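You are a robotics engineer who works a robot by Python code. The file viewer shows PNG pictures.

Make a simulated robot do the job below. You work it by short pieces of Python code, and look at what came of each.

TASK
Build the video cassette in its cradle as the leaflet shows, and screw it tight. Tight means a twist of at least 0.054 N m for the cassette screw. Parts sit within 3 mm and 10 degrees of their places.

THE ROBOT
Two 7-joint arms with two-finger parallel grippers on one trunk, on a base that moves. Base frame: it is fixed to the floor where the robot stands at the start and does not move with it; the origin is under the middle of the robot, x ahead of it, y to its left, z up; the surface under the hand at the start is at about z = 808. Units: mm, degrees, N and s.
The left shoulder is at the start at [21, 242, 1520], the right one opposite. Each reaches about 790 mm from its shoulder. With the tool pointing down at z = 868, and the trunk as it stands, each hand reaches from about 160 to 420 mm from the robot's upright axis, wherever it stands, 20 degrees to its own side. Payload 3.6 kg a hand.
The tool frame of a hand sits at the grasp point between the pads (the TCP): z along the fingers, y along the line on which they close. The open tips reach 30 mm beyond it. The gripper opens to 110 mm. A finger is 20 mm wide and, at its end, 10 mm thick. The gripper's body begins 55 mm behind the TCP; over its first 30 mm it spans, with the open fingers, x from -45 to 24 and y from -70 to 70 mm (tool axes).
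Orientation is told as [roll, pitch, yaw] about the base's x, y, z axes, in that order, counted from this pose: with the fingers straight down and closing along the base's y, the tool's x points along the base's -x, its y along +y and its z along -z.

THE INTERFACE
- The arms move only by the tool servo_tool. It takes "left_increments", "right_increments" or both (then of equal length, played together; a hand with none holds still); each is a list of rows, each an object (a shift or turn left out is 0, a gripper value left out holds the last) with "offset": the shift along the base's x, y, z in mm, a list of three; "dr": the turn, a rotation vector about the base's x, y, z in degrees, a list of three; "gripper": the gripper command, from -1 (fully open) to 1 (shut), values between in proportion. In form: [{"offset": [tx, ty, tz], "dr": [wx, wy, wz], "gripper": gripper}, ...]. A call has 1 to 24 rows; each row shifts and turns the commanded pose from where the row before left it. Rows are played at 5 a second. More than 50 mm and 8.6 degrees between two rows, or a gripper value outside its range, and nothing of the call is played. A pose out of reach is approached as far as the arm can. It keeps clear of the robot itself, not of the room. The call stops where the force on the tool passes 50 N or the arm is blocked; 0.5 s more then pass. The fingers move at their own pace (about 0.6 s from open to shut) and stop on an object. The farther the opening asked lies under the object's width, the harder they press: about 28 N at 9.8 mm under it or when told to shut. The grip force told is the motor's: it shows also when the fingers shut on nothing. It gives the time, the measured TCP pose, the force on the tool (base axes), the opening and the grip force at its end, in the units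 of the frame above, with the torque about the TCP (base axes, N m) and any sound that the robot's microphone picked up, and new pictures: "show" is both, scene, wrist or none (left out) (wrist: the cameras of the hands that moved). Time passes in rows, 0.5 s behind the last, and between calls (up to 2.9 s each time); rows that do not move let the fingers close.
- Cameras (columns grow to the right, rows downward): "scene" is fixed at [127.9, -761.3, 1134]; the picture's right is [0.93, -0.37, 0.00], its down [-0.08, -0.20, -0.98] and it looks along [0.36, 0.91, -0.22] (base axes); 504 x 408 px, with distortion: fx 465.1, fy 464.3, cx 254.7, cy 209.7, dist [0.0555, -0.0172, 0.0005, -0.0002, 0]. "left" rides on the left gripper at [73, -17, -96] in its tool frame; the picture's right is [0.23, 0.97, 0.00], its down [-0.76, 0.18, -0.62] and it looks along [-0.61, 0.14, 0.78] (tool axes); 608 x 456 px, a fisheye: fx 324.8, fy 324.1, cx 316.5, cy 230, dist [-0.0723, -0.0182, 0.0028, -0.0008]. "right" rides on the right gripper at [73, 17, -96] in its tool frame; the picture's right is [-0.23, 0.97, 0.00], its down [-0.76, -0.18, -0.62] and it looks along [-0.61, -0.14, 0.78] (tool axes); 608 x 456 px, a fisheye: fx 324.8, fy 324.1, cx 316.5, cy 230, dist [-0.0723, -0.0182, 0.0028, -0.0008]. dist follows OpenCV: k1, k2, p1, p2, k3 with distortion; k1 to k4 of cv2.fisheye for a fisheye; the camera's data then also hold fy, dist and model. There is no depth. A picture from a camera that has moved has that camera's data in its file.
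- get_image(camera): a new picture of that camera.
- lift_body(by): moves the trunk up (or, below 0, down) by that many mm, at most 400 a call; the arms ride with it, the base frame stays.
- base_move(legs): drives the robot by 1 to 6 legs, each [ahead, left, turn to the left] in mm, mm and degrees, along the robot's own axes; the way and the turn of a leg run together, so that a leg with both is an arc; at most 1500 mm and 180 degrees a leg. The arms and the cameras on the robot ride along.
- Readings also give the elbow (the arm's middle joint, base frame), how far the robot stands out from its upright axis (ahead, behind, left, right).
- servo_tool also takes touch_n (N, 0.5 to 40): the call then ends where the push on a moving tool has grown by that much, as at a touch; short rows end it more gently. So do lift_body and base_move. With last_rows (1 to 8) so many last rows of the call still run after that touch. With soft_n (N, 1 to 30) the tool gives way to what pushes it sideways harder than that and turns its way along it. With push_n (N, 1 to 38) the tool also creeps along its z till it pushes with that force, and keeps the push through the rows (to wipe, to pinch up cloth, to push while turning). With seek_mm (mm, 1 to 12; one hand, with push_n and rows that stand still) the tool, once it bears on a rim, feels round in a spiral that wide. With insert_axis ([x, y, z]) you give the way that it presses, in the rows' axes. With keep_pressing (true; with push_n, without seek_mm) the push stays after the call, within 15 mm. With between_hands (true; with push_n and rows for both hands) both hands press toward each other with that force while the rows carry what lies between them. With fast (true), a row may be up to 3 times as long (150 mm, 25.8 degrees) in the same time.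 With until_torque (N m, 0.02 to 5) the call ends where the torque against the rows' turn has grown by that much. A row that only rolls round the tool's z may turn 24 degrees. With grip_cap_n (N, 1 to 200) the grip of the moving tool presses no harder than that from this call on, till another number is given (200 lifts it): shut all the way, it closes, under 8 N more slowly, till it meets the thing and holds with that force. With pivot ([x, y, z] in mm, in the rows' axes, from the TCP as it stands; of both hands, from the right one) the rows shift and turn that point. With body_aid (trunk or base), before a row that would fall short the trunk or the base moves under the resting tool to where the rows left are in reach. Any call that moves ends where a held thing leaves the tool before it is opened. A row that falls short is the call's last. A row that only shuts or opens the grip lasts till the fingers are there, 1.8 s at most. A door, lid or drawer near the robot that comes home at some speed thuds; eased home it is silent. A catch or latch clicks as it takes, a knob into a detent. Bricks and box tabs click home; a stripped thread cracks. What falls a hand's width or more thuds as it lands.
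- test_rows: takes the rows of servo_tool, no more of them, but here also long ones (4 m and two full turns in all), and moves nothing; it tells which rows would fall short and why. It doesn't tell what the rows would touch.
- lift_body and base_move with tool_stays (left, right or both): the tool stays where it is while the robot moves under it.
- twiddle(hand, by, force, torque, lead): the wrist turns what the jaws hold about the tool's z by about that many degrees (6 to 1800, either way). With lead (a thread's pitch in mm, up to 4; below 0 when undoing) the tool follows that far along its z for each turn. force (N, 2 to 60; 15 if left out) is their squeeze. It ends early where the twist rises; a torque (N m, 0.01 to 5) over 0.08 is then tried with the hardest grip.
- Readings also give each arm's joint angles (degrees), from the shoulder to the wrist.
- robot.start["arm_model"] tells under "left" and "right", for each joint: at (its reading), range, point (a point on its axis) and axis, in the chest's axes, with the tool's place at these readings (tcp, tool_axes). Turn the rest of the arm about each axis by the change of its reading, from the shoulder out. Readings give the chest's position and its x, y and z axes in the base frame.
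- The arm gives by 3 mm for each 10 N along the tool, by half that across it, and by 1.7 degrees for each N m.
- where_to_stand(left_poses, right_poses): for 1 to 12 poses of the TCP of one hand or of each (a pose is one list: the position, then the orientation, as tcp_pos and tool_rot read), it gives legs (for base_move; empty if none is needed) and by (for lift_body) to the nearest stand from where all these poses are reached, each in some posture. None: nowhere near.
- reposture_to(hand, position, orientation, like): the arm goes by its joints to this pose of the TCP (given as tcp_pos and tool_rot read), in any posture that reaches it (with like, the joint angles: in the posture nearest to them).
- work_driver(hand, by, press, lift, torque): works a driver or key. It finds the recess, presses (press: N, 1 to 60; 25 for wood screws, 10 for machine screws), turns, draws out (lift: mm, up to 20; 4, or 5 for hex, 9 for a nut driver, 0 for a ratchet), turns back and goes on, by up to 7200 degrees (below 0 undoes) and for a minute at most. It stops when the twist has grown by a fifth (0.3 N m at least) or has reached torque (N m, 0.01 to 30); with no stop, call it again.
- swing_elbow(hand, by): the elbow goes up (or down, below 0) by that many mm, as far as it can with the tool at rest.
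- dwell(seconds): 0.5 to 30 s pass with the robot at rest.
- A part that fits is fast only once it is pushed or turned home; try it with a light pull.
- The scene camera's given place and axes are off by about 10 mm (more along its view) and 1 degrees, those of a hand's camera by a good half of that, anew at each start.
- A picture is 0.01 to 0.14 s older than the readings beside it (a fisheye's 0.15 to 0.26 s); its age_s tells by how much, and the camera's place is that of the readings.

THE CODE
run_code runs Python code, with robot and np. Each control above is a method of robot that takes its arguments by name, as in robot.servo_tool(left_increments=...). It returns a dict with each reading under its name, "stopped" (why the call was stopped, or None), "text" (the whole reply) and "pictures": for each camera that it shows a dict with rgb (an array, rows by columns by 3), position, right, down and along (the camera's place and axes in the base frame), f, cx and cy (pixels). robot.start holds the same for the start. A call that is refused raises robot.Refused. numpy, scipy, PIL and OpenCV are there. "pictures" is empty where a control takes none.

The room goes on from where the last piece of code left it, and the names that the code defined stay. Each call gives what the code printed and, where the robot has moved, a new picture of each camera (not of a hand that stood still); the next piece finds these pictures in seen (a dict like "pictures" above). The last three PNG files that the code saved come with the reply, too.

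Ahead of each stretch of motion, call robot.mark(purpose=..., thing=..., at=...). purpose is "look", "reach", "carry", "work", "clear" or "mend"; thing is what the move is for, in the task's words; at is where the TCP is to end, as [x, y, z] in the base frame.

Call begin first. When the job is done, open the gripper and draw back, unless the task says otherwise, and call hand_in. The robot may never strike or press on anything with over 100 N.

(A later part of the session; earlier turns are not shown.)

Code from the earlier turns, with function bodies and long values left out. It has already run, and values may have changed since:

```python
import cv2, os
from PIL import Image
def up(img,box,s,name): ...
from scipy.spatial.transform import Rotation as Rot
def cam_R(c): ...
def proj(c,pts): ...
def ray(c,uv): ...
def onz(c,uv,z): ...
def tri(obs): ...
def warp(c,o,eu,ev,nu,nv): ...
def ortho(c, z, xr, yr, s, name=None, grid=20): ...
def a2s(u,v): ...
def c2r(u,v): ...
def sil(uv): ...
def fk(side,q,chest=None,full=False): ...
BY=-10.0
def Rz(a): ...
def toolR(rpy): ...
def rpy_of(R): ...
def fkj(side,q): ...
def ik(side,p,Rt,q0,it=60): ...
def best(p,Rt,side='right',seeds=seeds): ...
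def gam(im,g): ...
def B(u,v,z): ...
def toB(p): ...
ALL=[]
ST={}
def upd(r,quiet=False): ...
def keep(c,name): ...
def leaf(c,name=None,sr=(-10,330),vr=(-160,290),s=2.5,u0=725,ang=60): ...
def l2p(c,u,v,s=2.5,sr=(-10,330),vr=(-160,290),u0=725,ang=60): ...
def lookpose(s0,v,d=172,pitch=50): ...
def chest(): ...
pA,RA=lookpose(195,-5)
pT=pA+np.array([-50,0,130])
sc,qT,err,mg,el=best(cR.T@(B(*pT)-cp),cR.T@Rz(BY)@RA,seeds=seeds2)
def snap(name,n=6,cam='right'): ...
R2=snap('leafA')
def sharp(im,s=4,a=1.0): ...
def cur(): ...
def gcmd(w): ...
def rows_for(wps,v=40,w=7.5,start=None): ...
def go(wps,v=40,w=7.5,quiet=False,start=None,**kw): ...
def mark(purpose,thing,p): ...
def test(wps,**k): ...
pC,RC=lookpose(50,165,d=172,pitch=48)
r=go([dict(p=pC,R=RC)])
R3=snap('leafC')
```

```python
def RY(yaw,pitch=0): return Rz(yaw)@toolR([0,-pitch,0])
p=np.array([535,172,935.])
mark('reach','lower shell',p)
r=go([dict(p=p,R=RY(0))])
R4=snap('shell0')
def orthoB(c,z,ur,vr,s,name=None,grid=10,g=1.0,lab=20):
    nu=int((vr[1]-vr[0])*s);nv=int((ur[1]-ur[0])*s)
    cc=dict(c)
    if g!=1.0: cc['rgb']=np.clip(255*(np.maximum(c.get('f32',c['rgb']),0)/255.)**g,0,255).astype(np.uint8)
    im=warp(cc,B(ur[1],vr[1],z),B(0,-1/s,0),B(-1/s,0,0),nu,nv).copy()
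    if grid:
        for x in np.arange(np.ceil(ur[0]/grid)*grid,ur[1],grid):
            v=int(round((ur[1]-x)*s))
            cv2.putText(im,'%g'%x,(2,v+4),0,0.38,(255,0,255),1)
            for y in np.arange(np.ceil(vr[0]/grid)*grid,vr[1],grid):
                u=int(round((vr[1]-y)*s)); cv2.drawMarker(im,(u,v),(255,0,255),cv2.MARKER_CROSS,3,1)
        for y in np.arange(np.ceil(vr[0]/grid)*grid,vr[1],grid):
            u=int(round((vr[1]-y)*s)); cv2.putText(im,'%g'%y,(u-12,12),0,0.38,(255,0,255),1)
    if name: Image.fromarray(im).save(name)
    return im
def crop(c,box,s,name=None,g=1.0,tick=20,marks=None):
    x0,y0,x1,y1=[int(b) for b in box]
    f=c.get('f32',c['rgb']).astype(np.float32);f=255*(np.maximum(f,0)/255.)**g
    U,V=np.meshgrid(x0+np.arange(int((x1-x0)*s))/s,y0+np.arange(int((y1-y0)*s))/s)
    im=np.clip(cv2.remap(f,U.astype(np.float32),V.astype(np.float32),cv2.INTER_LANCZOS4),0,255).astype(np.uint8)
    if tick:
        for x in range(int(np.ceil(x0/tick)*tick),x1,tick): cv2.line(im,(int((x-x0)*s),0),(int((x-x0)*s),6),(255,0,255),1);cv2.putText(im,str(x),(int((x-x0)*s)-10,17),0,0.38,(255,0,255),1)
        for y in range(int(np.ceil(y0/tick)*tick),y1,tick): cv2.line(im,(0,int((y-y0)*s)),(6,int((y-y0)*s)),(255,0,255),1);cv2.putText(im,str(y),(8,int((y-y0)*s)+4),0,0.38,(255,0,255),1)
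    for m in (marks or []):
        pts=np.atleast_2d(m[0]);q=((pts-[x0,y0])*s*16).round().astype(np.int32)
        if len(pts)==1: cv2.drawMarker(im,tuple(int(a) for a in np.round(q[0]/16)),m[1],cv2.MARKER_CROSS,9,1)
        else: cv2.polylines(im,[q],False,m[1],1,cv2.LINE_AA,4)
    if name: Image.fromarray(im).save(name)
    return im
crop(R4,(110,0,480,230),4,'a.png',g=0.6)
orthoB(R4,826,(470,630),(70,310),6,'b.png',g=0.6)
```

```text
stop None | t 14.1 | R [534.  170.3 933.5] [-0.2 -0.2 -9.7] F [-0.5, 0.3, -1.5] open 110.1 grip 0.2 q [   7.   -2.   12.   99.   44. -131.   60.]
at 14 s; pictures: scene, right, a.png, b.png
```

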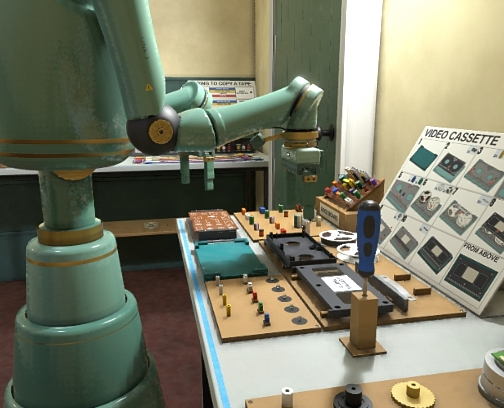

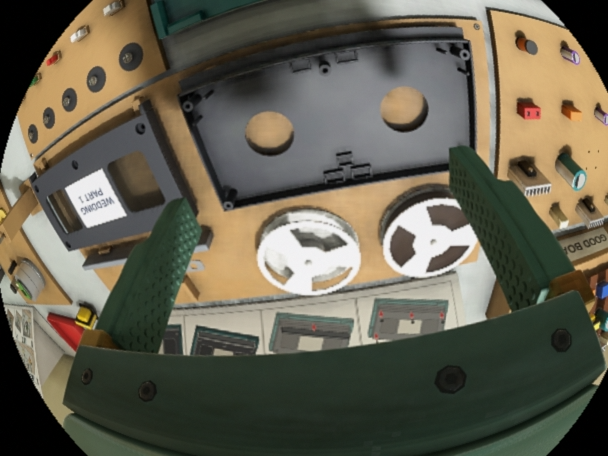

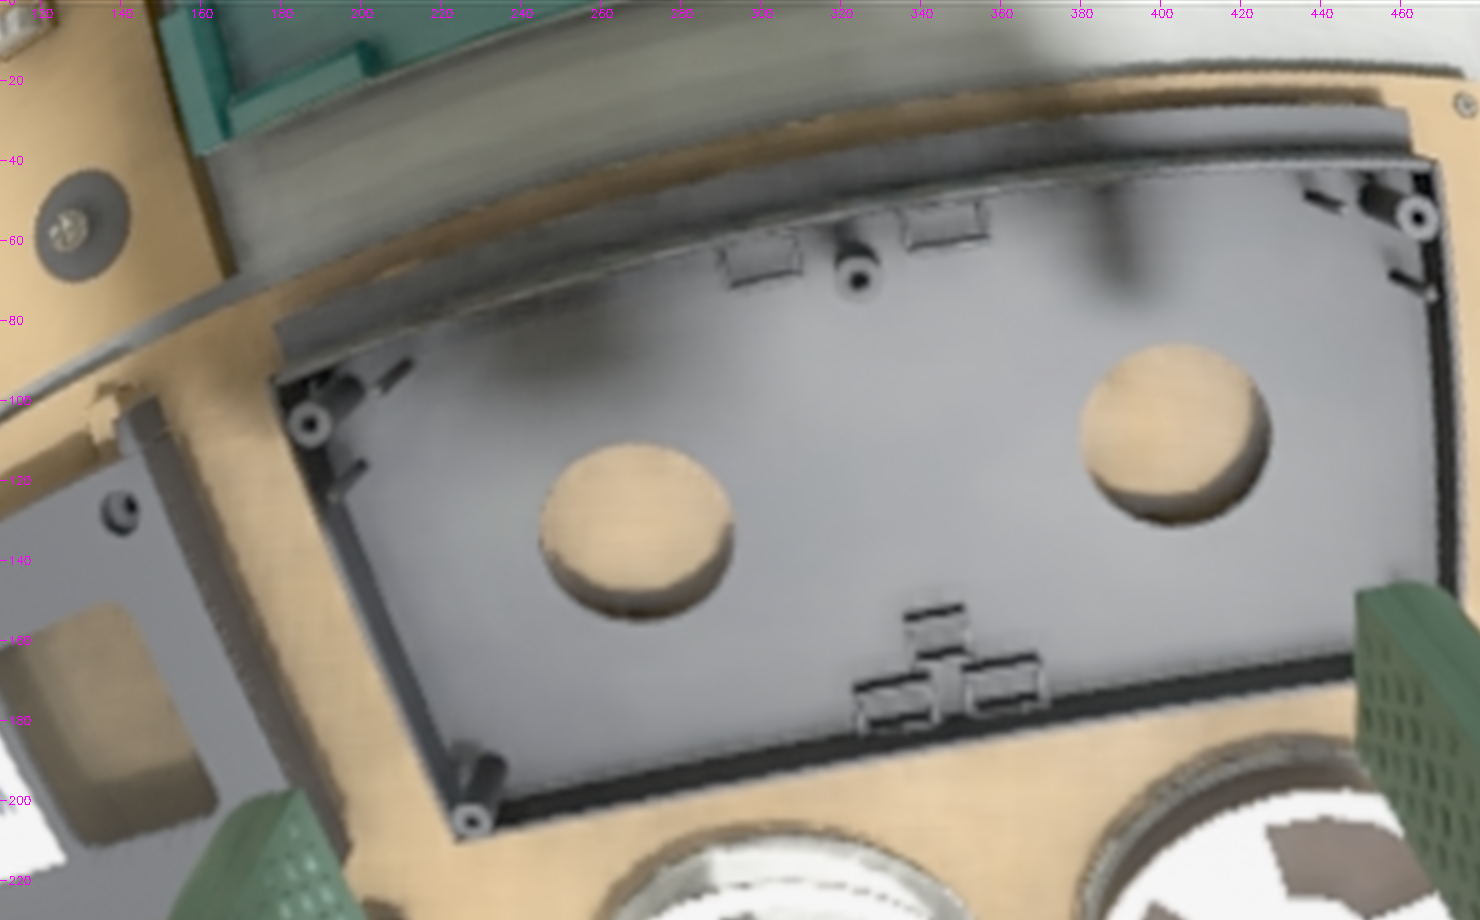

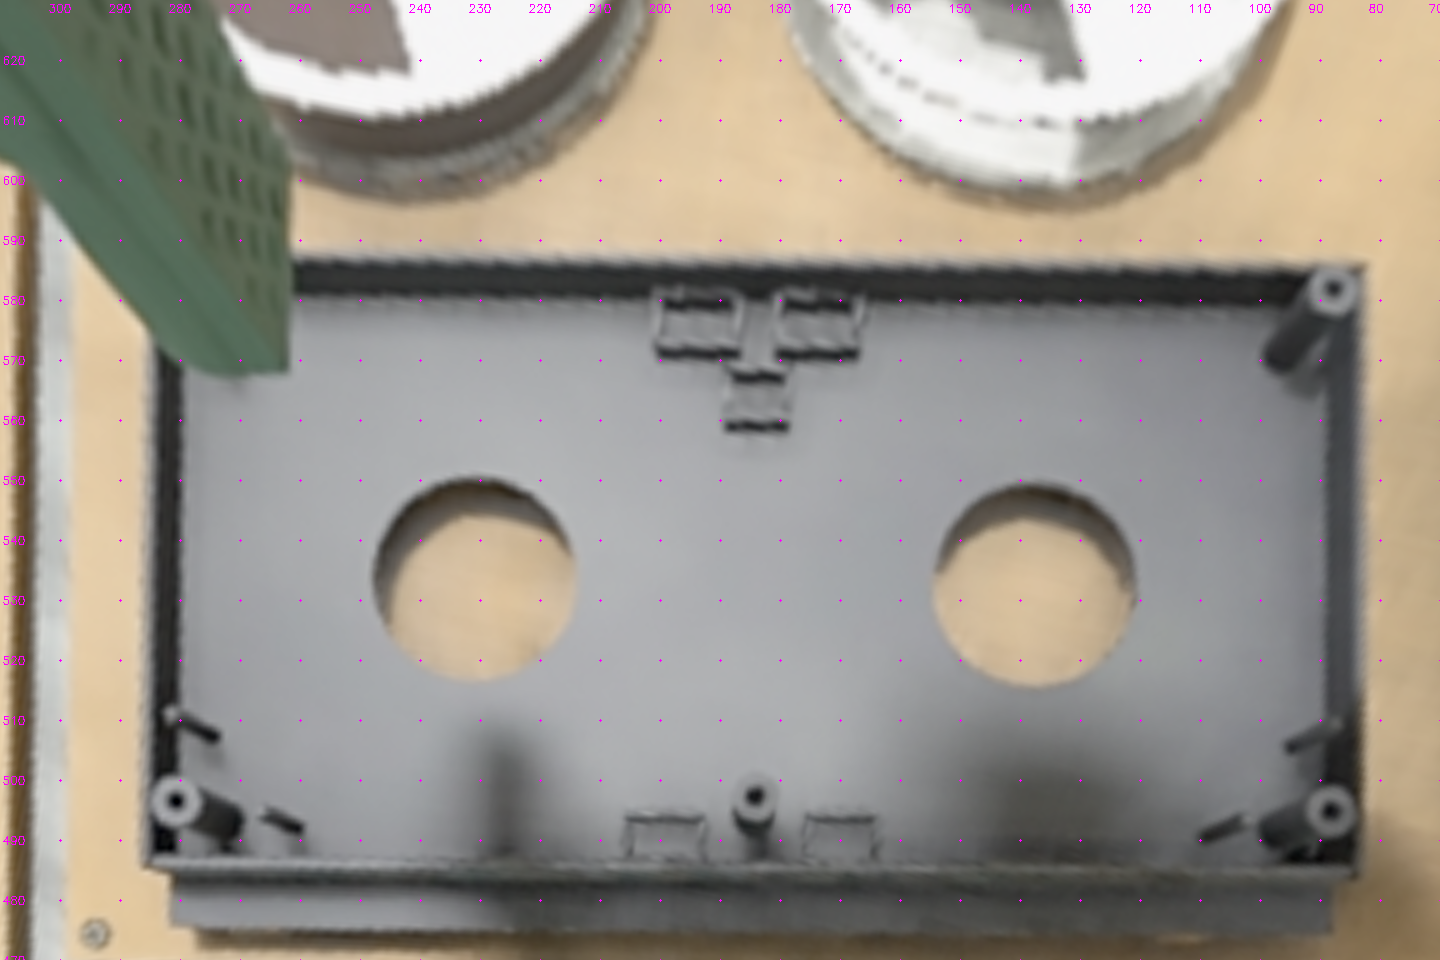

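```python
p=np.array([531,180,900.])
mark('reach','lower shell',p)
r=go([dict(p=p,R=RY(90))])
R5=snap('shell90')
crop(R5,(0,0,608,360),2.5,'a.png',g=0.6)
orthoB(R5,826,(310,720),(70,310),3.5,'b.png',g=0.6,grid=20)
```

```text
stop None | t 17.1 | R [532.  179.9 900.4] [ 0.   0.2 79.6] F [-0.2, -0.5, -0.2] open 110.1 grip 0.0 q [   7.   20.  -13.   93.   59. -116.  -13.]
at 17 s; pictures: scene, right, a.png, b.png
```

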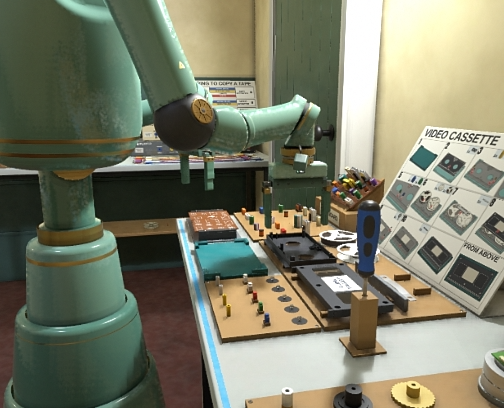

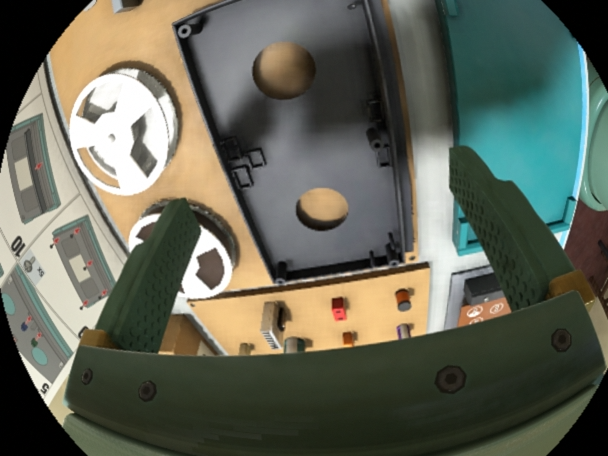

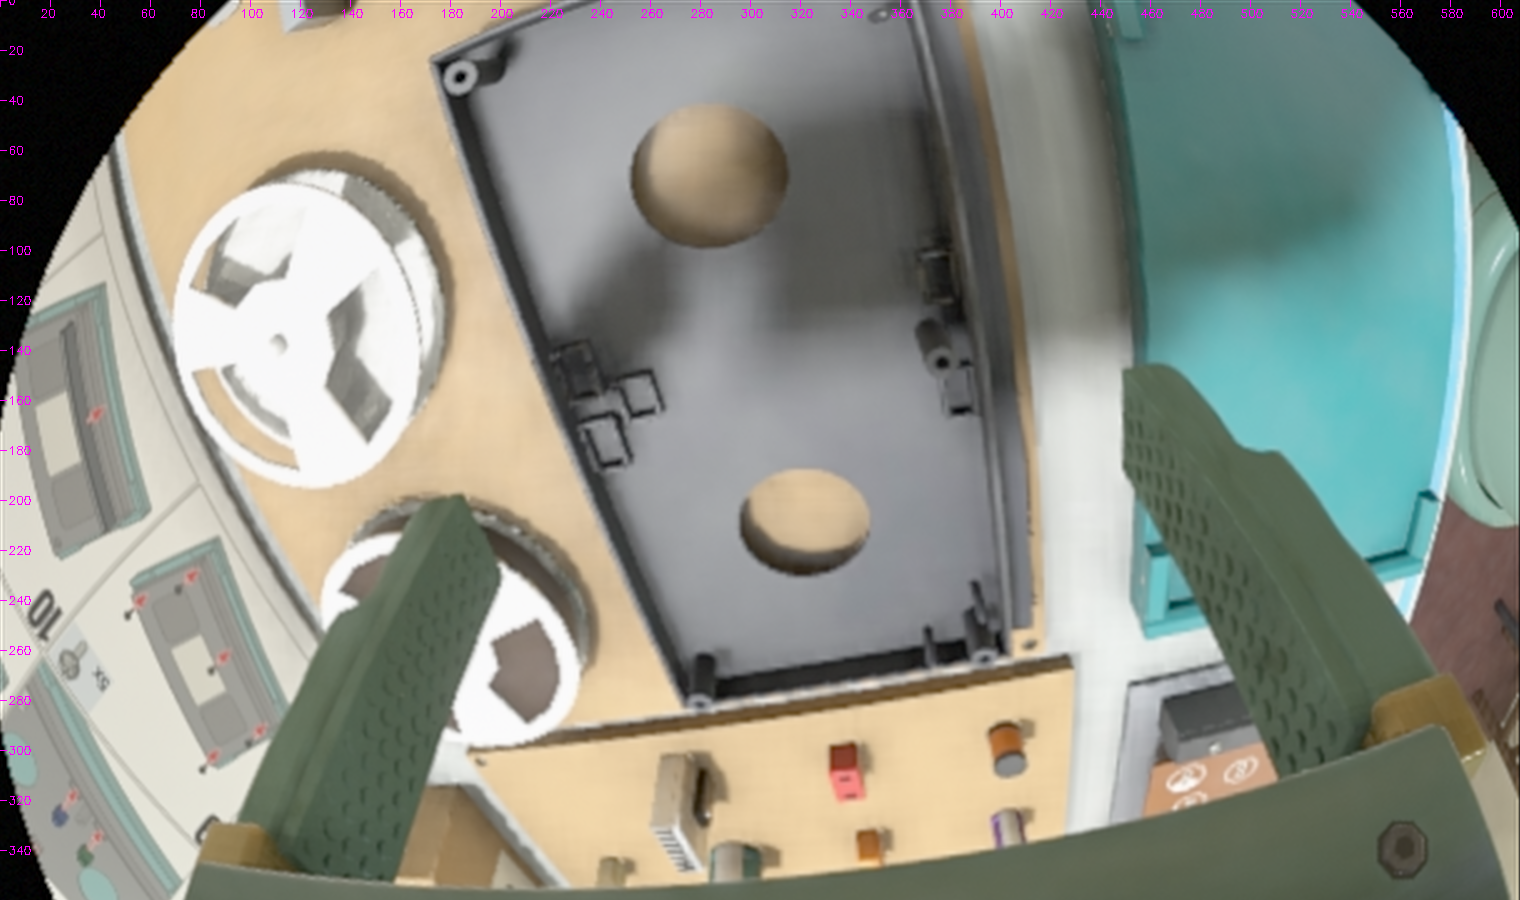

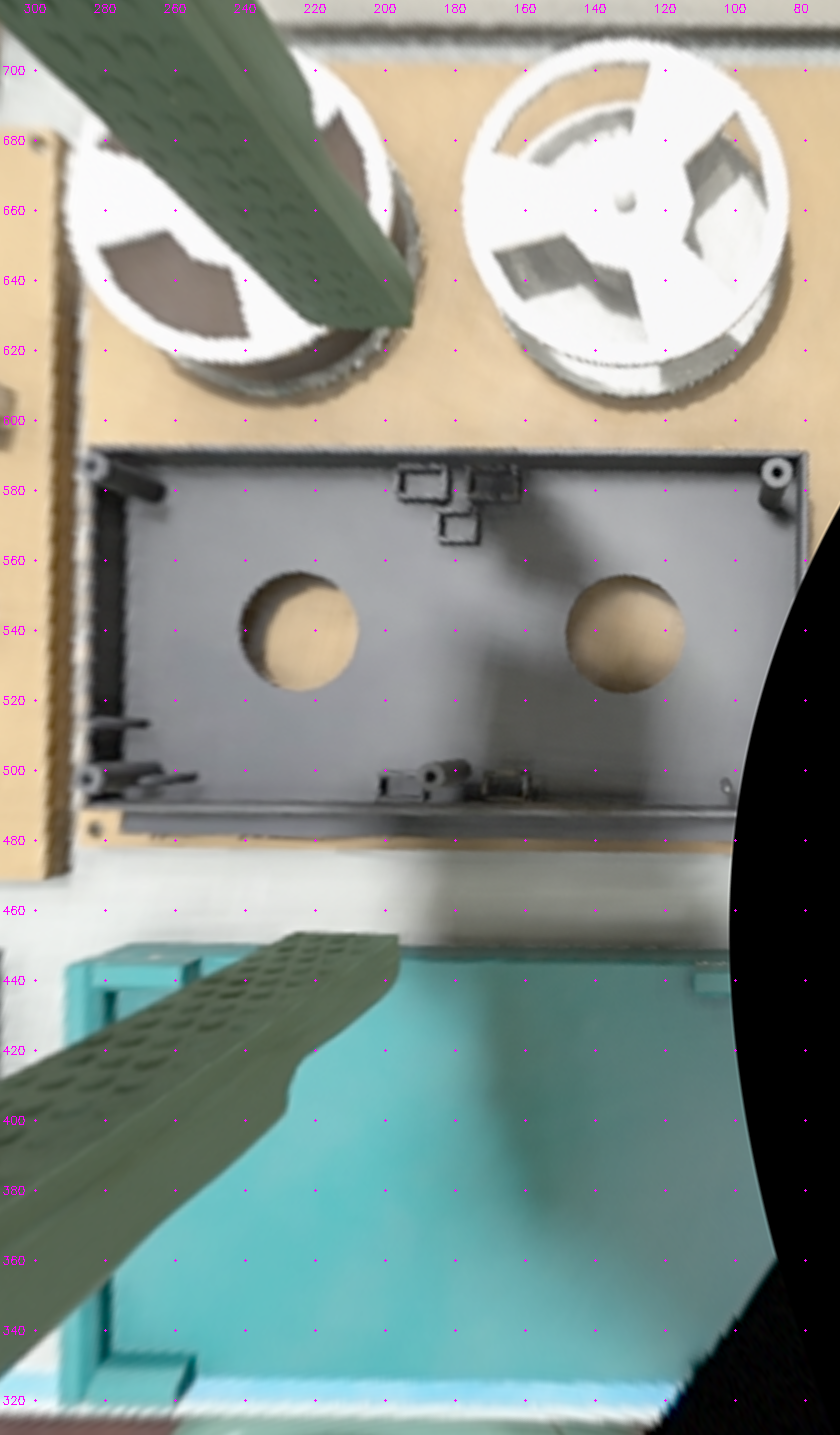

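```python
for c in ALL:
    Rt=toolR(c['rot']);print(c['name'],np.round(Rt.T@(c['position']-c['tcp']),2),np.round(Rt.T@c['right'],4),np.round(Rt.T@c['along'],4),c['age_s'])
for i in range(3):
    r=robot.get_image(camera='right');c=r['pictures']['right'];print(c['position'],c['along'],r.get('right_tcp_pos'))
print(r['text'])
```

```text
start [ 74.53  17.17 -98.3 ] [-2.265e-01  9.741e-01  1.000e-04] [-0.6057 -0.1409  0.7831] 0.151
stand [ 72.74  17.   -96.53] [-0.2307  0.973  -0.0016] [-0.606  -0.1424  0.7826] 0.152
leafA [ 72.04  17.4  -97.31] [-2.275e-01  9.738e-01  4.000e-04] [-0.6068 -0.1422  0.782 ] 0.161
leafC [ 73.51  18.23 -98.18] [-0.2277  0.9737  0.0029] [-0.608  -0.1445  0.7808] 0.165
shell0 [ 72.76  17.19 -97.72] [-0.2292  0.9733 -0.0018] [-0.6082 -0.1417  0.781 ] 0.156
shell90 [ 72.14  16.71 -97.85] [-0.226   0.9741  0.0017] [-0.6049 -0.1417  0.7835] 0.167
[525.8  17.2 998.5] [ 0.2481  0.5667 -0.7856] None
[525.8  17.2 998.5] [ 0.2481  0.5667 -0.7856] None
[525.8  17.2 998.5] [ 0.2481  0.5667 -0.7856] None
taken
at 17 s; pictures: none, as the robot has not moved
```

```python
from scipy.optimize import least_squares
V={c['name']:c for c in ALL}
def gray(c):
    if 'gray' not in c:
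        f=np.asarray(c.get('f32',c['rgb']),np.float32);c['gray']=cv2.cvtColor((255*(np.maximum(f,0)/255)**0.7).astype(np.float32),cv2.COLOR_RGB2GRAY)
    return c['gray']
GM=np.ones((456,608),np.uint8)
for poly in [[(0,456),(60,410),(78,325),(100,325),(130,245),(165,192),(192,192),(205,232),(162,352),(330,345),(440,325),(505,305),(445,190),(445,142),(472,142),(522,178),(560,268),(590,268),(608,330),(608,456)]]:
    cv2.fillPoly(GM,[np.array(poly,np.int32)],0)
yy,xx=np.mgrid[:456,:608];GM[np.hypot(xx-316.5,yy-230)>305]=0;GM[:2]=0
def patch(c,X,e1,e2,n,step,mask=GM):
    a=(np.arange(2*n+1)-n)*step
    pts=X+a[None,:,None]*e1+a[:,None,None]*e2
    m=proj(c,pts).astype(np.float32)
    ok=cv2.remap(mask,m[...,0],m[...,1],cv2.INTER_NEAREST,borderValue=0)
    return cv2.remap(gray(c),m[...,0],m[...,1],cv2.INTER_CUBIC),ok
def res_at(c,X): return np.linalg.norm(X-c['position'])/c['f']
def match(ca,cb,X,e1,e2,half=9,search=14,step=0.3,thr=0.88):
    n=int(half/step);m=int((half+search)/step)
    A,oa=patch(ca,X,e1,e2,n,step);Bm,ob=patch(cb,X,e1,e2,m,step)
    if not oa.all(): return None
    ra,rb=res_at(ca,X),res_at(cb,X)
    if ra<rb: A=cv2.GaussianBlur(A,(0,0),max(.1,0.8*np.sqrt(rb*rb-ra*ra)/step))
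    elif rb<ra: Bm=cv2.GaussianBlur(Bm,(0,0),max(.1,0.8*np.sqrt(ra*ra-rb*rb)/step))
    S_=cv2.matchTemplate(Bm,A,cv2.TM_CCOEFF_NORMED);_,mx,_,(i,j)=cv2.minMaxLoc(S_)
    if mx<thr or i in(0,S_.shape[1]-1) or j in(0,S_.shape[0]-1): return None
    if not ob[j:j+2*n+1,i:i+2*n+1].all(): return None
    di=0.5*(S_[j,i-1]-S_[j,i+1])/(S_[j,i-1]-2*S_[j,i]+S_[j,i+1]);dj=0.5*(S_[j-1,i]-S_[j+1,i])/(S_[j-1,i]-2*S_[j,i]+S_[j+1,i])
    Y=X+(i+di-(m-n))*step*e1+(j+dj-(m-n))*step*e2
    return proj(cb,Y),mx
def corners_on(c,o,e1,e2,n1,n2,step=0.5,N=120,md=10):
    U,W=np.meshgrid(np.arange(int(n1/step)),np.arange(int(n2/step)))
    m=proj(c,o+U[...,None]*step*e1+W[...,None]*step*e2).astype(np.float32)
    g=cv2.remap(gray(c),m[...,0],m[...,1],cv2.INTER_CUBIC);ok=cv2.remap(GM,m[...,0],m[...,1],cv2.INTER_NEAREST,borderValue=0)
    ok=cv2.erode(ok,np.ones((25,25),np.uint8))
    k=cv2.goodFeaturesToTrack(g,N,0.03,md/step,mask=ok,blockSize=15)
    return [] if k is None else [o+a*step*e1+b*step*e2 for a,b in k[:,0]]
TR=[]
e1=B(0,-1,0);e2=B(-.5,0,-.866);o=B(708+.5*305,275,810+.866*305)
for ref in ['leafA','leafC']:
    for X in corners_on(V[ref],o,e1,e2,410,300,N=70,md=14):
        t={ref:proj(V[ref],X)}
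        for n in V:
            if n!=ref:
                m=match(V[ref],V[n],X,e1,e2,half=11,search=16,step=0.4)
                if m: t[n]=m[0]
        if len(t)>=3: TR.append(dict(obs=t,X=X,kind='leaf'))
print(len(TR),{n:sum(n in t['obs'] for t in TR) for n in V})
crop(V['shell90'],(160,0,440,300),5,'a.png',g=0.6)
crop(V['stand'],(70,0,390,160),4.5,'b.png',g=0.6)
```

```text
40 {'start': 15, 'stand': 39, 'leafA': 30, 'leafC': 33, 'shell0': 6, 'shell90': 5}
at 17 s; pictures: a.png, b.png
```

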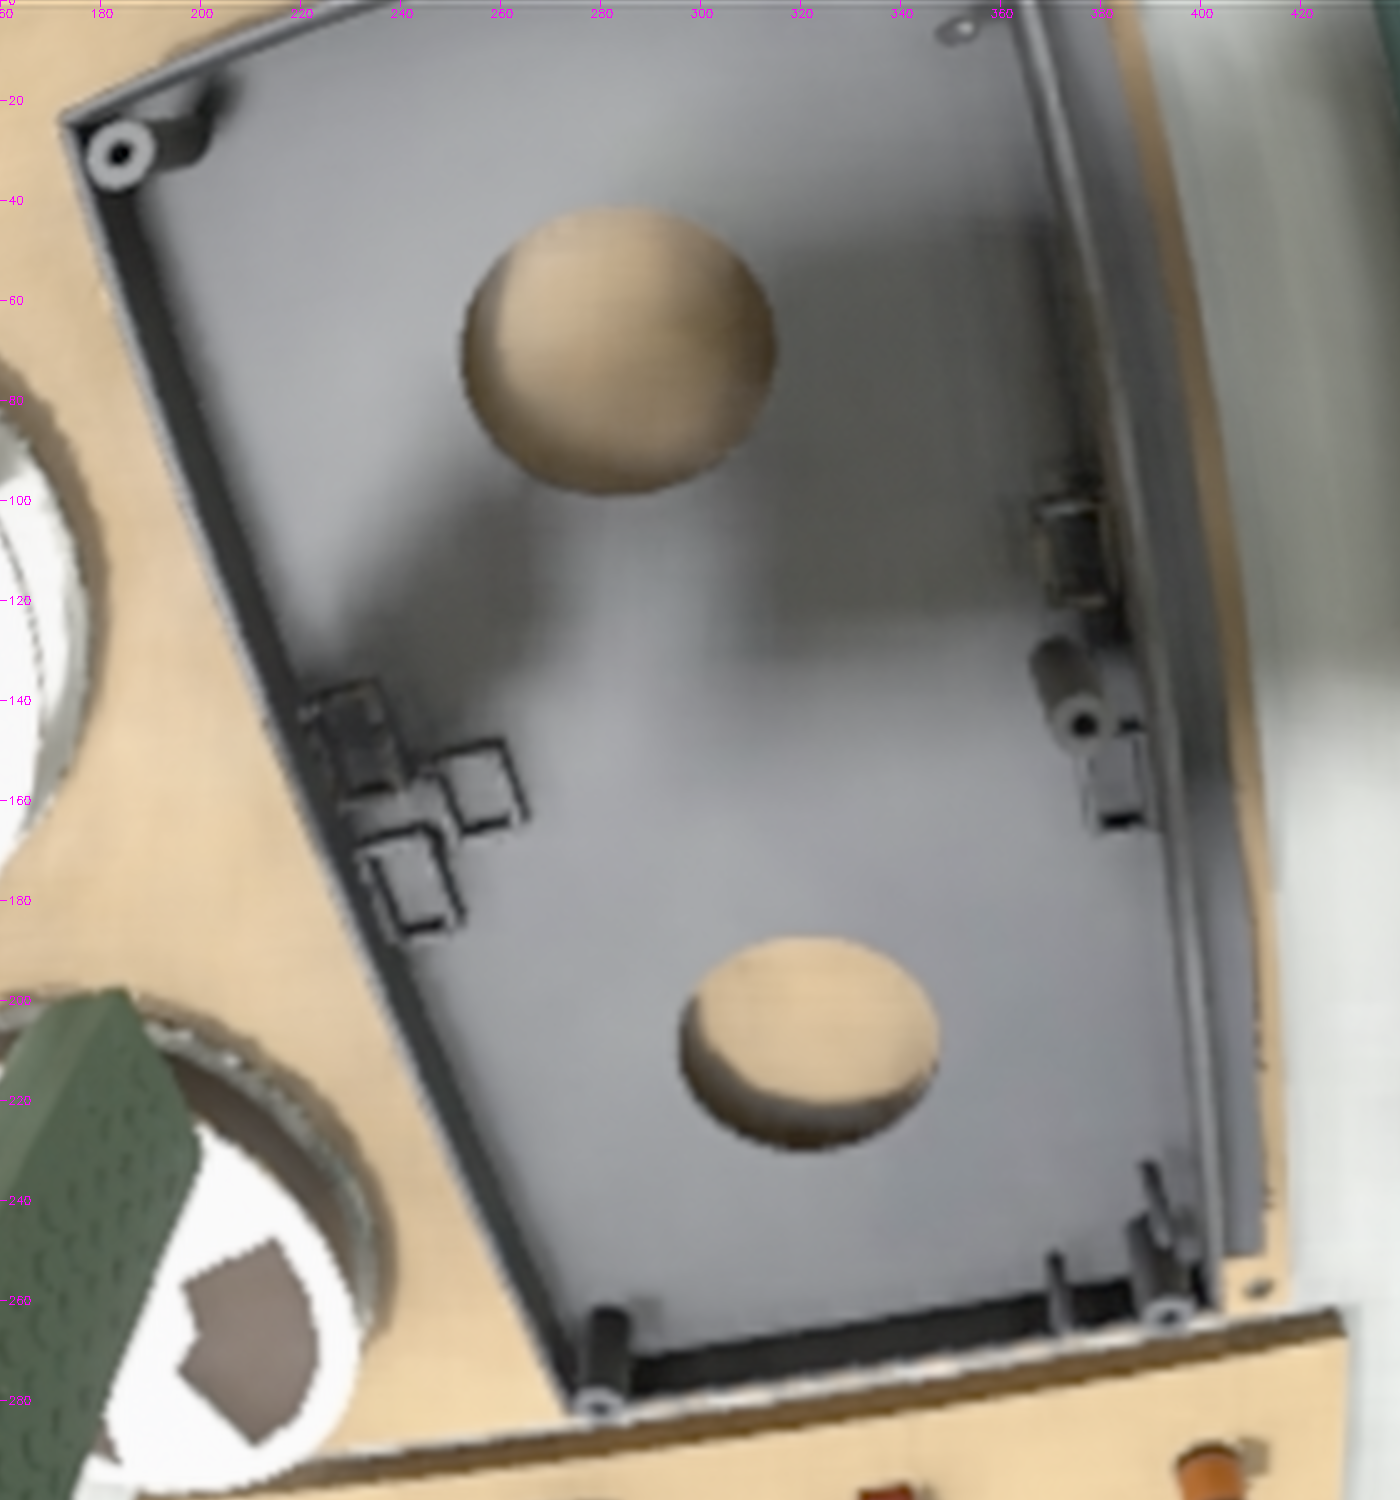

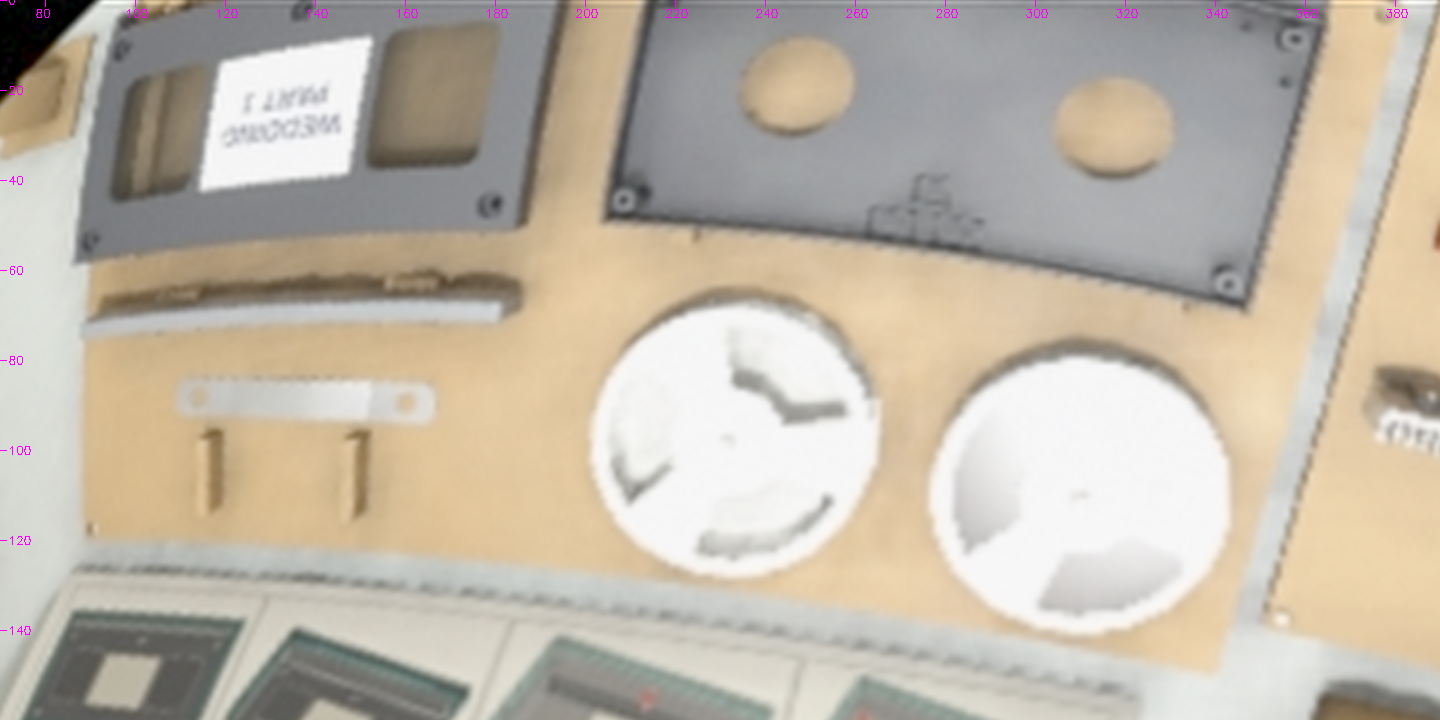

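```python
def addtr(name,kind='hand',**obs):
    obs={k:np.array(v,float) for k,v in obs.items()}
    X,_=tri([(V[k],v) for k,v in obs.items()]);TR.append(dict(obs=obs,X=X,kind=kind,name=name))
addtr('bBR',shell0=(228,205.25),shell90=(184,30.6),stand=(208.7,44.4))
addtr('bFM',shell0=(324.75,69.75),shell90=(376.6,144.8))
addtr('bFL',shell0=(464.25,54.25),shell90=(393.8,263.2),stand=(357.3,8.7))
addtr('bBL',shell90=(280,281.6),stand=(342.9,63.1))
addtr('hR',shell0=(269.1,132.9),shell90=(283.7,70.2),stand=(247.1,19.3))
addtr('hL',shell0=(403.9,108.6),shell90=(321.8,208.8),stand=(317.8,28.4))
addtr('scrFL',shell0=(476.5,26),shell90=(411.8,257.4),stand=(377.6,3.3))
for c in ALL:
    if 'nom' not in c: c['nom']=(np.array(c['position']),cam_R(c).T.copy())
def orthon(R):
    U,_,Vt=np.linalg.svd(R);return U@Vt
def mk(c,he,dp=None):
    p,R=c['nom'];R=orthon(R)
    if dp is not None:
        p=p+dp[:3];R=Rot.from_rotvec(np.radians(dp[3:])).as_matrix()@R
    p=p+R@he[:3];R=R@Rot.from_rotvec(np.radians(he[3:6])).as_matrix()
    d={k:c[k] for k in('f','fy','cx','cy','dist','model')};d.update(position=p,right=R[:,0],down=R[:,1],along=R[:,2]);return d
def BA(TR,views,sp=0.4,sr=0.08,he0=np.zeros(6),verbose=True,intr=False):
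    from scipy.sparse import lil_matrix
    vi={n:i for i,n in enumerate(views)};nv=len(views)
    T=[t for t in TR if sum(n in vi for n in t['obs'])>=2]
    idx={n:[i for i,t in enumerate(T) if n in t['obs']] for n in views}
    uv={n:np.array([T[i]['obs'][n] for i in idx[n]]).reshape(-1,2) for n in views}
    def f(x):
        he=x[:6];dp=x[6:6+6*nv].reshape(nv,6);X=x[6+6*nv:].reshape(-1,3)
        r=[he/[6,6,6,.7,.7,.7],(dp/([sp]*3+[sr]*3)).ravel()]
        for n in views:
            if idx[n]: r.append(((proj(mk(V[n],he,dp[vi[n]]),X[idx[n]])-uv[n])/0.25).ravel())
        return np.concatenate(r)
    x0=np.r_[he0,np.zeros(6*nv),np.array([t['X'] for t in T]).ravel()]
    s=least_squares(f,x0,loss='soft_l1',f_scale=2,x_scale='jac')
    he=s.x[:6];dp=s.x[6:6+6*nv].reshape(nv,6);X=s.x[6+6*nv:].reshape(-1,3)
    C=np.linalg.inv(s.jac.T@s.jac)
    for t,x in zip(T,X): t['X']=x
    if verbose:
        print('he',np.round(he,2),'+-',np.round(np.sqrt(np.diag(C)[:6]),2),'cost',round(s.cost,1))
        for n in views:
            if idx[n]:
                e=proj(mk(V[n],he,dp[vi[n]]),X[idx[n]])-uv[n];print(n,len(e),'rms',np.round(np.sqrt((e**2).mean()),2),'max',np.round(np.abs(e).max(),2),np.round(dp[vi[n]],2))
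    return he,dict(zip(views,dp))
he,DP=BA(TR,list(V),0.01,0.005)
he,DP=BA(TR,list(V),0.5,0.1)
for t in TR:
    if 'name' in t: print(t['name'],np.round(toB(t['X']),2))
```

```text
he [ 1.300e+00 -1.850e+00  1.506e+01  1.000e-02  2.900e-01 -9.200e-01] +- [0.1  0.27 0.11 0.03 0.02 0.01] cost 118.3
start 15 rms 0.09 max 0.22 [ 0.  0.  0.  0. -0.  0.]
stand 45 rms 0.21 max 0.59 [-0.   -0.01  0.   -0.01  0.   -0.02]
leafA 30 rms 0.1 max 0.21 [-0. -0.  0.  0. -0. -0.]
leafC 33 rms 0.19 max 0.46 [ 0.   -0.   -0.01 -0.    0.01  0.  ]
shell0 12 rms 0.49 max 1.01 [ 0.    0.    0.   -0.   -0.01  0.  ]
shell90 12 rms 0.32 max 0.75 [-0.  0. -0.  0.  0.  0.]
he [ 0.45 -3.37 15.62 -0.21  0.36 -0.91] +- [0.53 0.79 0.68 0.1  0.09 0.09] cost 19.2
start 15 rms 0.05 max 0.16 [ 0.01 -0.   -0.19 -0.04  0.06  0.01]
stand 45 rms 0.08 max 0.32 [-0.25 -0.11  0.15 -0.08  0.08 -0.01]
leafA 30 rms 0.04 max 0.12 [-0.38 -0.04  0.06  0.06  0.02 -0.03]
leafC 33 rms 0.05 max 0.17 [ 0.51 -0.24 -0.18  0.01  0.01  0.01]
shell0 12 rms 0.09 max 0.22 [ 0.14  0.23 -0.2  -0.05 -0.2   0.03]
shell90 12 rms 0.08 max 0.25 [-0.02  0.16  0.38  0.06  0.08  0.06]
bBR [577.07  99.56 837.04]
bFM [501.15 183.2  836.41]
bFL [498.96 267.47 836.65]
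bBL [576.02 268.37 836.57]
hR [539.2  138.66 818.58]
hL [538.59 228.5  817.86]
scrFL [481.06 293.31 808.85]
at 17 s; pictures: none, as the robot has not moved
```

```python
# camera in the tool frame
NR=orthon(np.mean([toolR(c['rot']).T@c['nom'][1] for c in ALL],0));NP=np.mean([toolR(c['rot']).T@(c['nom'][0]-c['tcp']) for c in ALL],0)
print(np.round(NP,2),np.round(NR.T,4))
def toolcam(he,NPp=None):
    c={k:R5[k] for k in('f','fy','cx','cy','dist','model')};c['nom']=(NP if NPp is None else NPp,NR);return mk(c,he)
ms=[]
for h_,col in [(np.zeros(6),(255,0,0)),(he,(255,255,0))]:
    tc=toolcam(h_);print(np.round(tc['position'],2))
    for sy in(-1,1):
        ms.append((proj(tc,[[10,55*sy,-20],[10,55*sy,30],[-10,55*sy,30],[-10,55*sy,-20]]),col))
        ms.append((proj(tc,[[10,55*sy,30],[10,65*sy,30]]),col))
crop(V['leafA'],(70,150,250,380),5,'a.png',g=0.6,marks=ms)
crop(V['leafA'],(420,110,608,340),5,'b.png',g=0.6,marks=ms)
```

```text
[ 72.95  17.29 -97.65] [[-2.279e-01  9.737e-01  3.000e-04]
 [-7.616e-01 -1.781e-01 -6.231e-01]
 [-6.066e-01 -1.422e-01  7.822e-01]]
[ 72.95  17.29 -97.65]
[ 65.95  16.11 -83.33]
at 17 s; pictures: a.png, b.png
```

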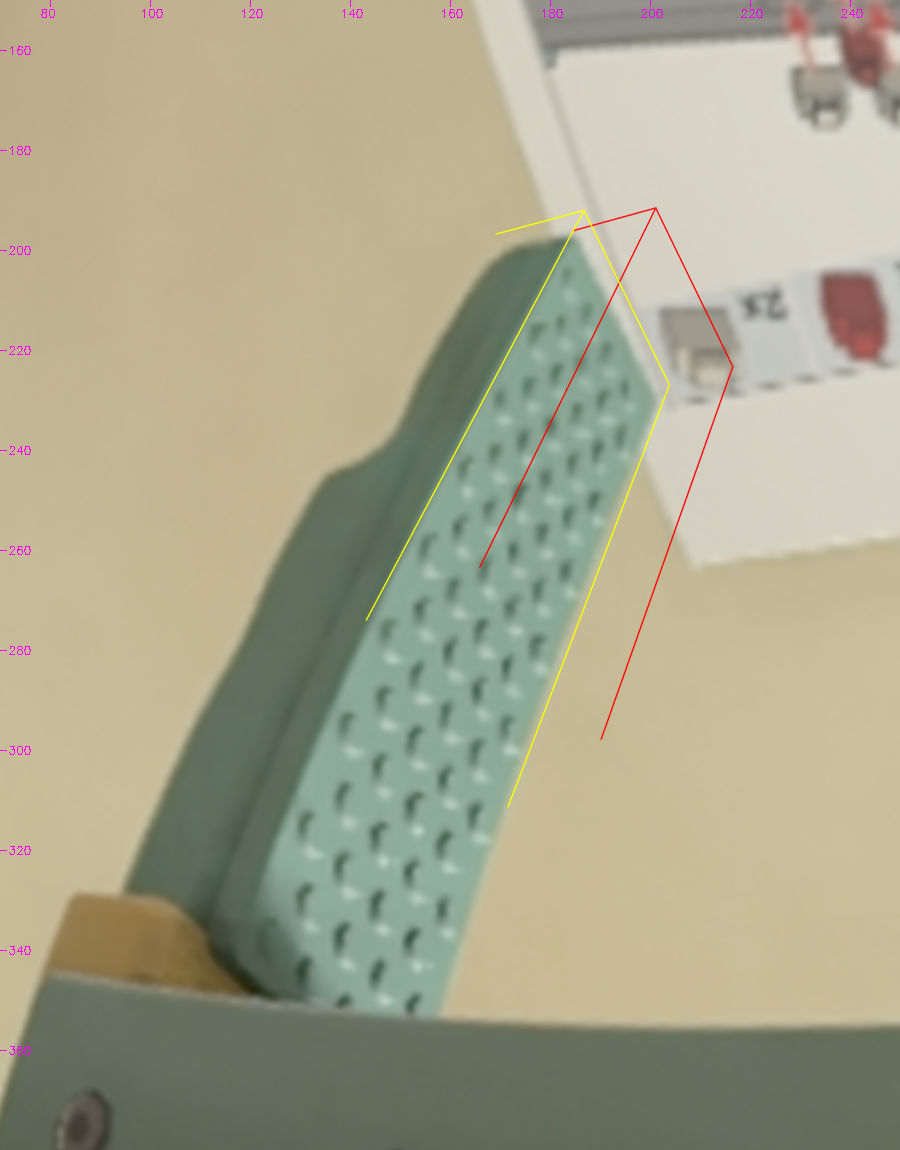

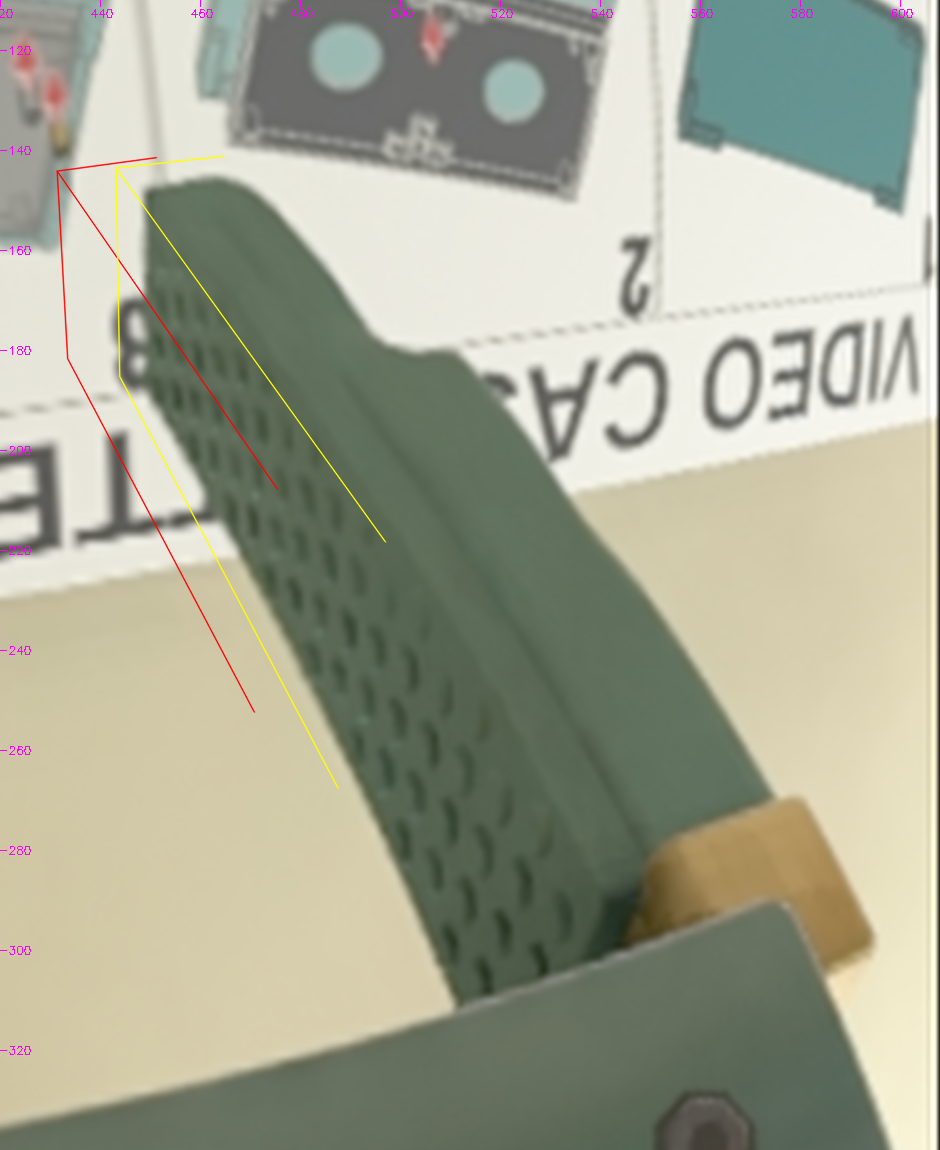

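```python
FING=[((10,-55),(185,197)),((-10,-55),(201.6,230)),((10,55),(449.2,147.6)),((-10,55),(449.4,189))]
FLINE=[((-10,-55),(157.6,353.6)),((-10,55),(511.6,311.6)),((10,-55),(122.5,322))]
# true camera in the tool frame = (CP,CR); tool pose of a view = mean of reading and picture pose
def toolpose_meas(c):
    p,R=c['nom'];Rt2=orthon(R)@NR.T;p2=p-Rt2@NP
    Rt1=toolR(c['rot']);Rm=orthon(Rt1+Rt2)
    return (c['tcp']+p2)/2,Rm
def camfrom(p,Rt,he):
    d={k:R5[k] for k in('f','fy','cx','cy','dist','model')}
    R=Rt@NR@Rot.from_rotvec(np.radians(he[3:6])).as_matrix()
    d.update(position=p+Rt@(NP+NR@he[:3]),right=R[:,0],down=R[:,1],along=R[:,2]);return d
def pert(pR,dp): return pR[0]+dp[:3],Rot.from_rotvec(np.radians(dp[3:6])).as_matrix()@pR[1]
def BA(TR,views,sp=0.4,sr=0.08,he0=None,verbose=True,wf=0.5):
    from scipy.sparse import lil_matrix
    vi={n:i for i,n in enumerate(views)};nv=len(views);M={n:toolpose_meas(V[n]) for n in views}
    T=[t for t in TR if sum(n in vi for n in t['obs'])>=2]
    idx={n:[i for i,t in enumerate(T) if n in t['obs']] for n in views}
    uv={n:np.array([T[i]['obs'][n] for i in idx[n]]).reshape(-1,2) for n in views}
    sg={n:np.array([T[i].get('sig',0.15 if T[i]['kind']!='hand' else 0.25) for i in idx[n]])[:,None] for n in views}
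    def f(x):
        he=x[:6];fg=x[6:9];dp=x[9:9+6*nv].reshape(nv,6);X=x[9+6*nv:].reshape(-1,3)
        tc=camfrom(np.zeros(3),np.eye(3),he)
        r=[he/[10,10,10,1,1,1],fg/[0.7,0.3,0.3],(dp/([sp]*3+[sr]*3)).ravel()]
        for (a,b),q in FING: r.append((proj(tc,[a+np.sign(a)*fg[1],b+np.sign(b)*fg[2],30+fg[0]])-q)/wf)
        for (a,b),q in FLINE:
            rr=ray(tc,q);d=np.cross(rr,[0,0,1]);d/=np.linalg.norm(d)
            r.append([d@(np.array([a+np.sign(a)*fg[1],b+np.sign(b)*fg[2],0])-tc['position'])/0.4])
        for n in views:
            if idx[n]: r.append(((proj(camfrom(*pert(M[n],dp[vi[n]]),he),X[idx[n]])-uv[n])/sg[n]).ravel())
        return np.concatenate(r)
    x0=np.r_[he0,np.zeros(3+6*nv),np.array([t['X'] for t in T]).ravel()]
    s=least_squares(f,x0,loss='soft_l1',f_scale=2,x_scale='jac')
    he=s.x[:6];dp=s.x[9:9+6*nv].reshape(nv,6);X=s.x[9+6*nv:].reshape(-1,3)
    C=np.linalg.inv(s.jac.T@s.jac)
    for t,x in zip(T,X): t['X']=x
    for n in views: setpose(V[n],pert(M[n],dp[vi[n]]),he)
    if verbose:
        print('he',np.round(he,2),'+-',np.round(np.sqrt(np.diag(C)[:6]),2),'fg',np.round(s.x[6:9],2),'cost',round(s.cost,1),'cam',np.round(camfrom(np.zeros(3),np.eye(3),he)['position'],2))
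        print('finger res',np.round(f(s.x)[9+6*nv:9+6*nv+11],1))
        for n in views:
            if idx[n]:
                e=proj(V[n],X[idx[n]])-uv[n];print(n,len(e),'rms',np.round(np.sqrt((e**2).mean()),2),'max',np.round(np.abs(e).max(),2),np.round(dp[vi[n]],2))
    return he
def setpose(c,pR,he_):
    c['tool']=pR;c.update(camfrom(pR[0],pR[1],he_))
HE=BA(TR,list(V),he0=he)
for t in TR:
    if 'name' in t: print(t['name'],np.round(toB(t['X']),2))
orthoB(V['shell0'],818,(470,610),(70,310),6,'a.png',g=0.6)
orthoB(V['shell90'],818,(470,610),(70,310),6,'b.png',g=0.6)
```

```text
he [-0.22 -4.53 16.95 -0.22  0.34 -0.99] +- [0.19 0.47 0.43 0.08 0.06 0.05] fg [-1.31 -0.31  0.77] cost 41.7 cam [ 66.18  15.46 -81.57]
finger res [-0.4 -0.7  0.5  1.4 -0.3  0.1 -0.5 -1.   0.1 -0.5  0.8]
start 15 rms 0.04 max 0.1 [-0.02 -0.1  -0.03 -0.05  0.02  0.  ]
stand 45 rms 0.08 max 0.31 [-0.14 -0.2  -0.08  0.    0.07 -0.08]
leafA 30 rms 0.04 max 0.12 [-0.17 -0.11  0.12  0.08  0.    0.02]
leafC 33 rms 0.05 max 0.19 [-0.08  0.34 -0.44 -0.03  0.02 -0.02]
shell0 12 rms 0.09 max 0.2 [ 1.12  0.12  0.1  -0.03 -0.38 -0.02]
shell90 12 rms 0.08 max 0.24 [-0.26 -0.02  0.29 -0.02  0.05  0.11]
bBR [577.76  98.68 834.98]
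bFM [501.62 182.44 834.16]
bFL [499.35 266.83 834.43]
bBL [576.57 267.81 834.46]
hR [539.81 137.82 816.43]
hL [539.12 227.83 815.66]
scrFL [481.44 292.66 806.58]
at 17 s; pictures: a.png, b.png
```

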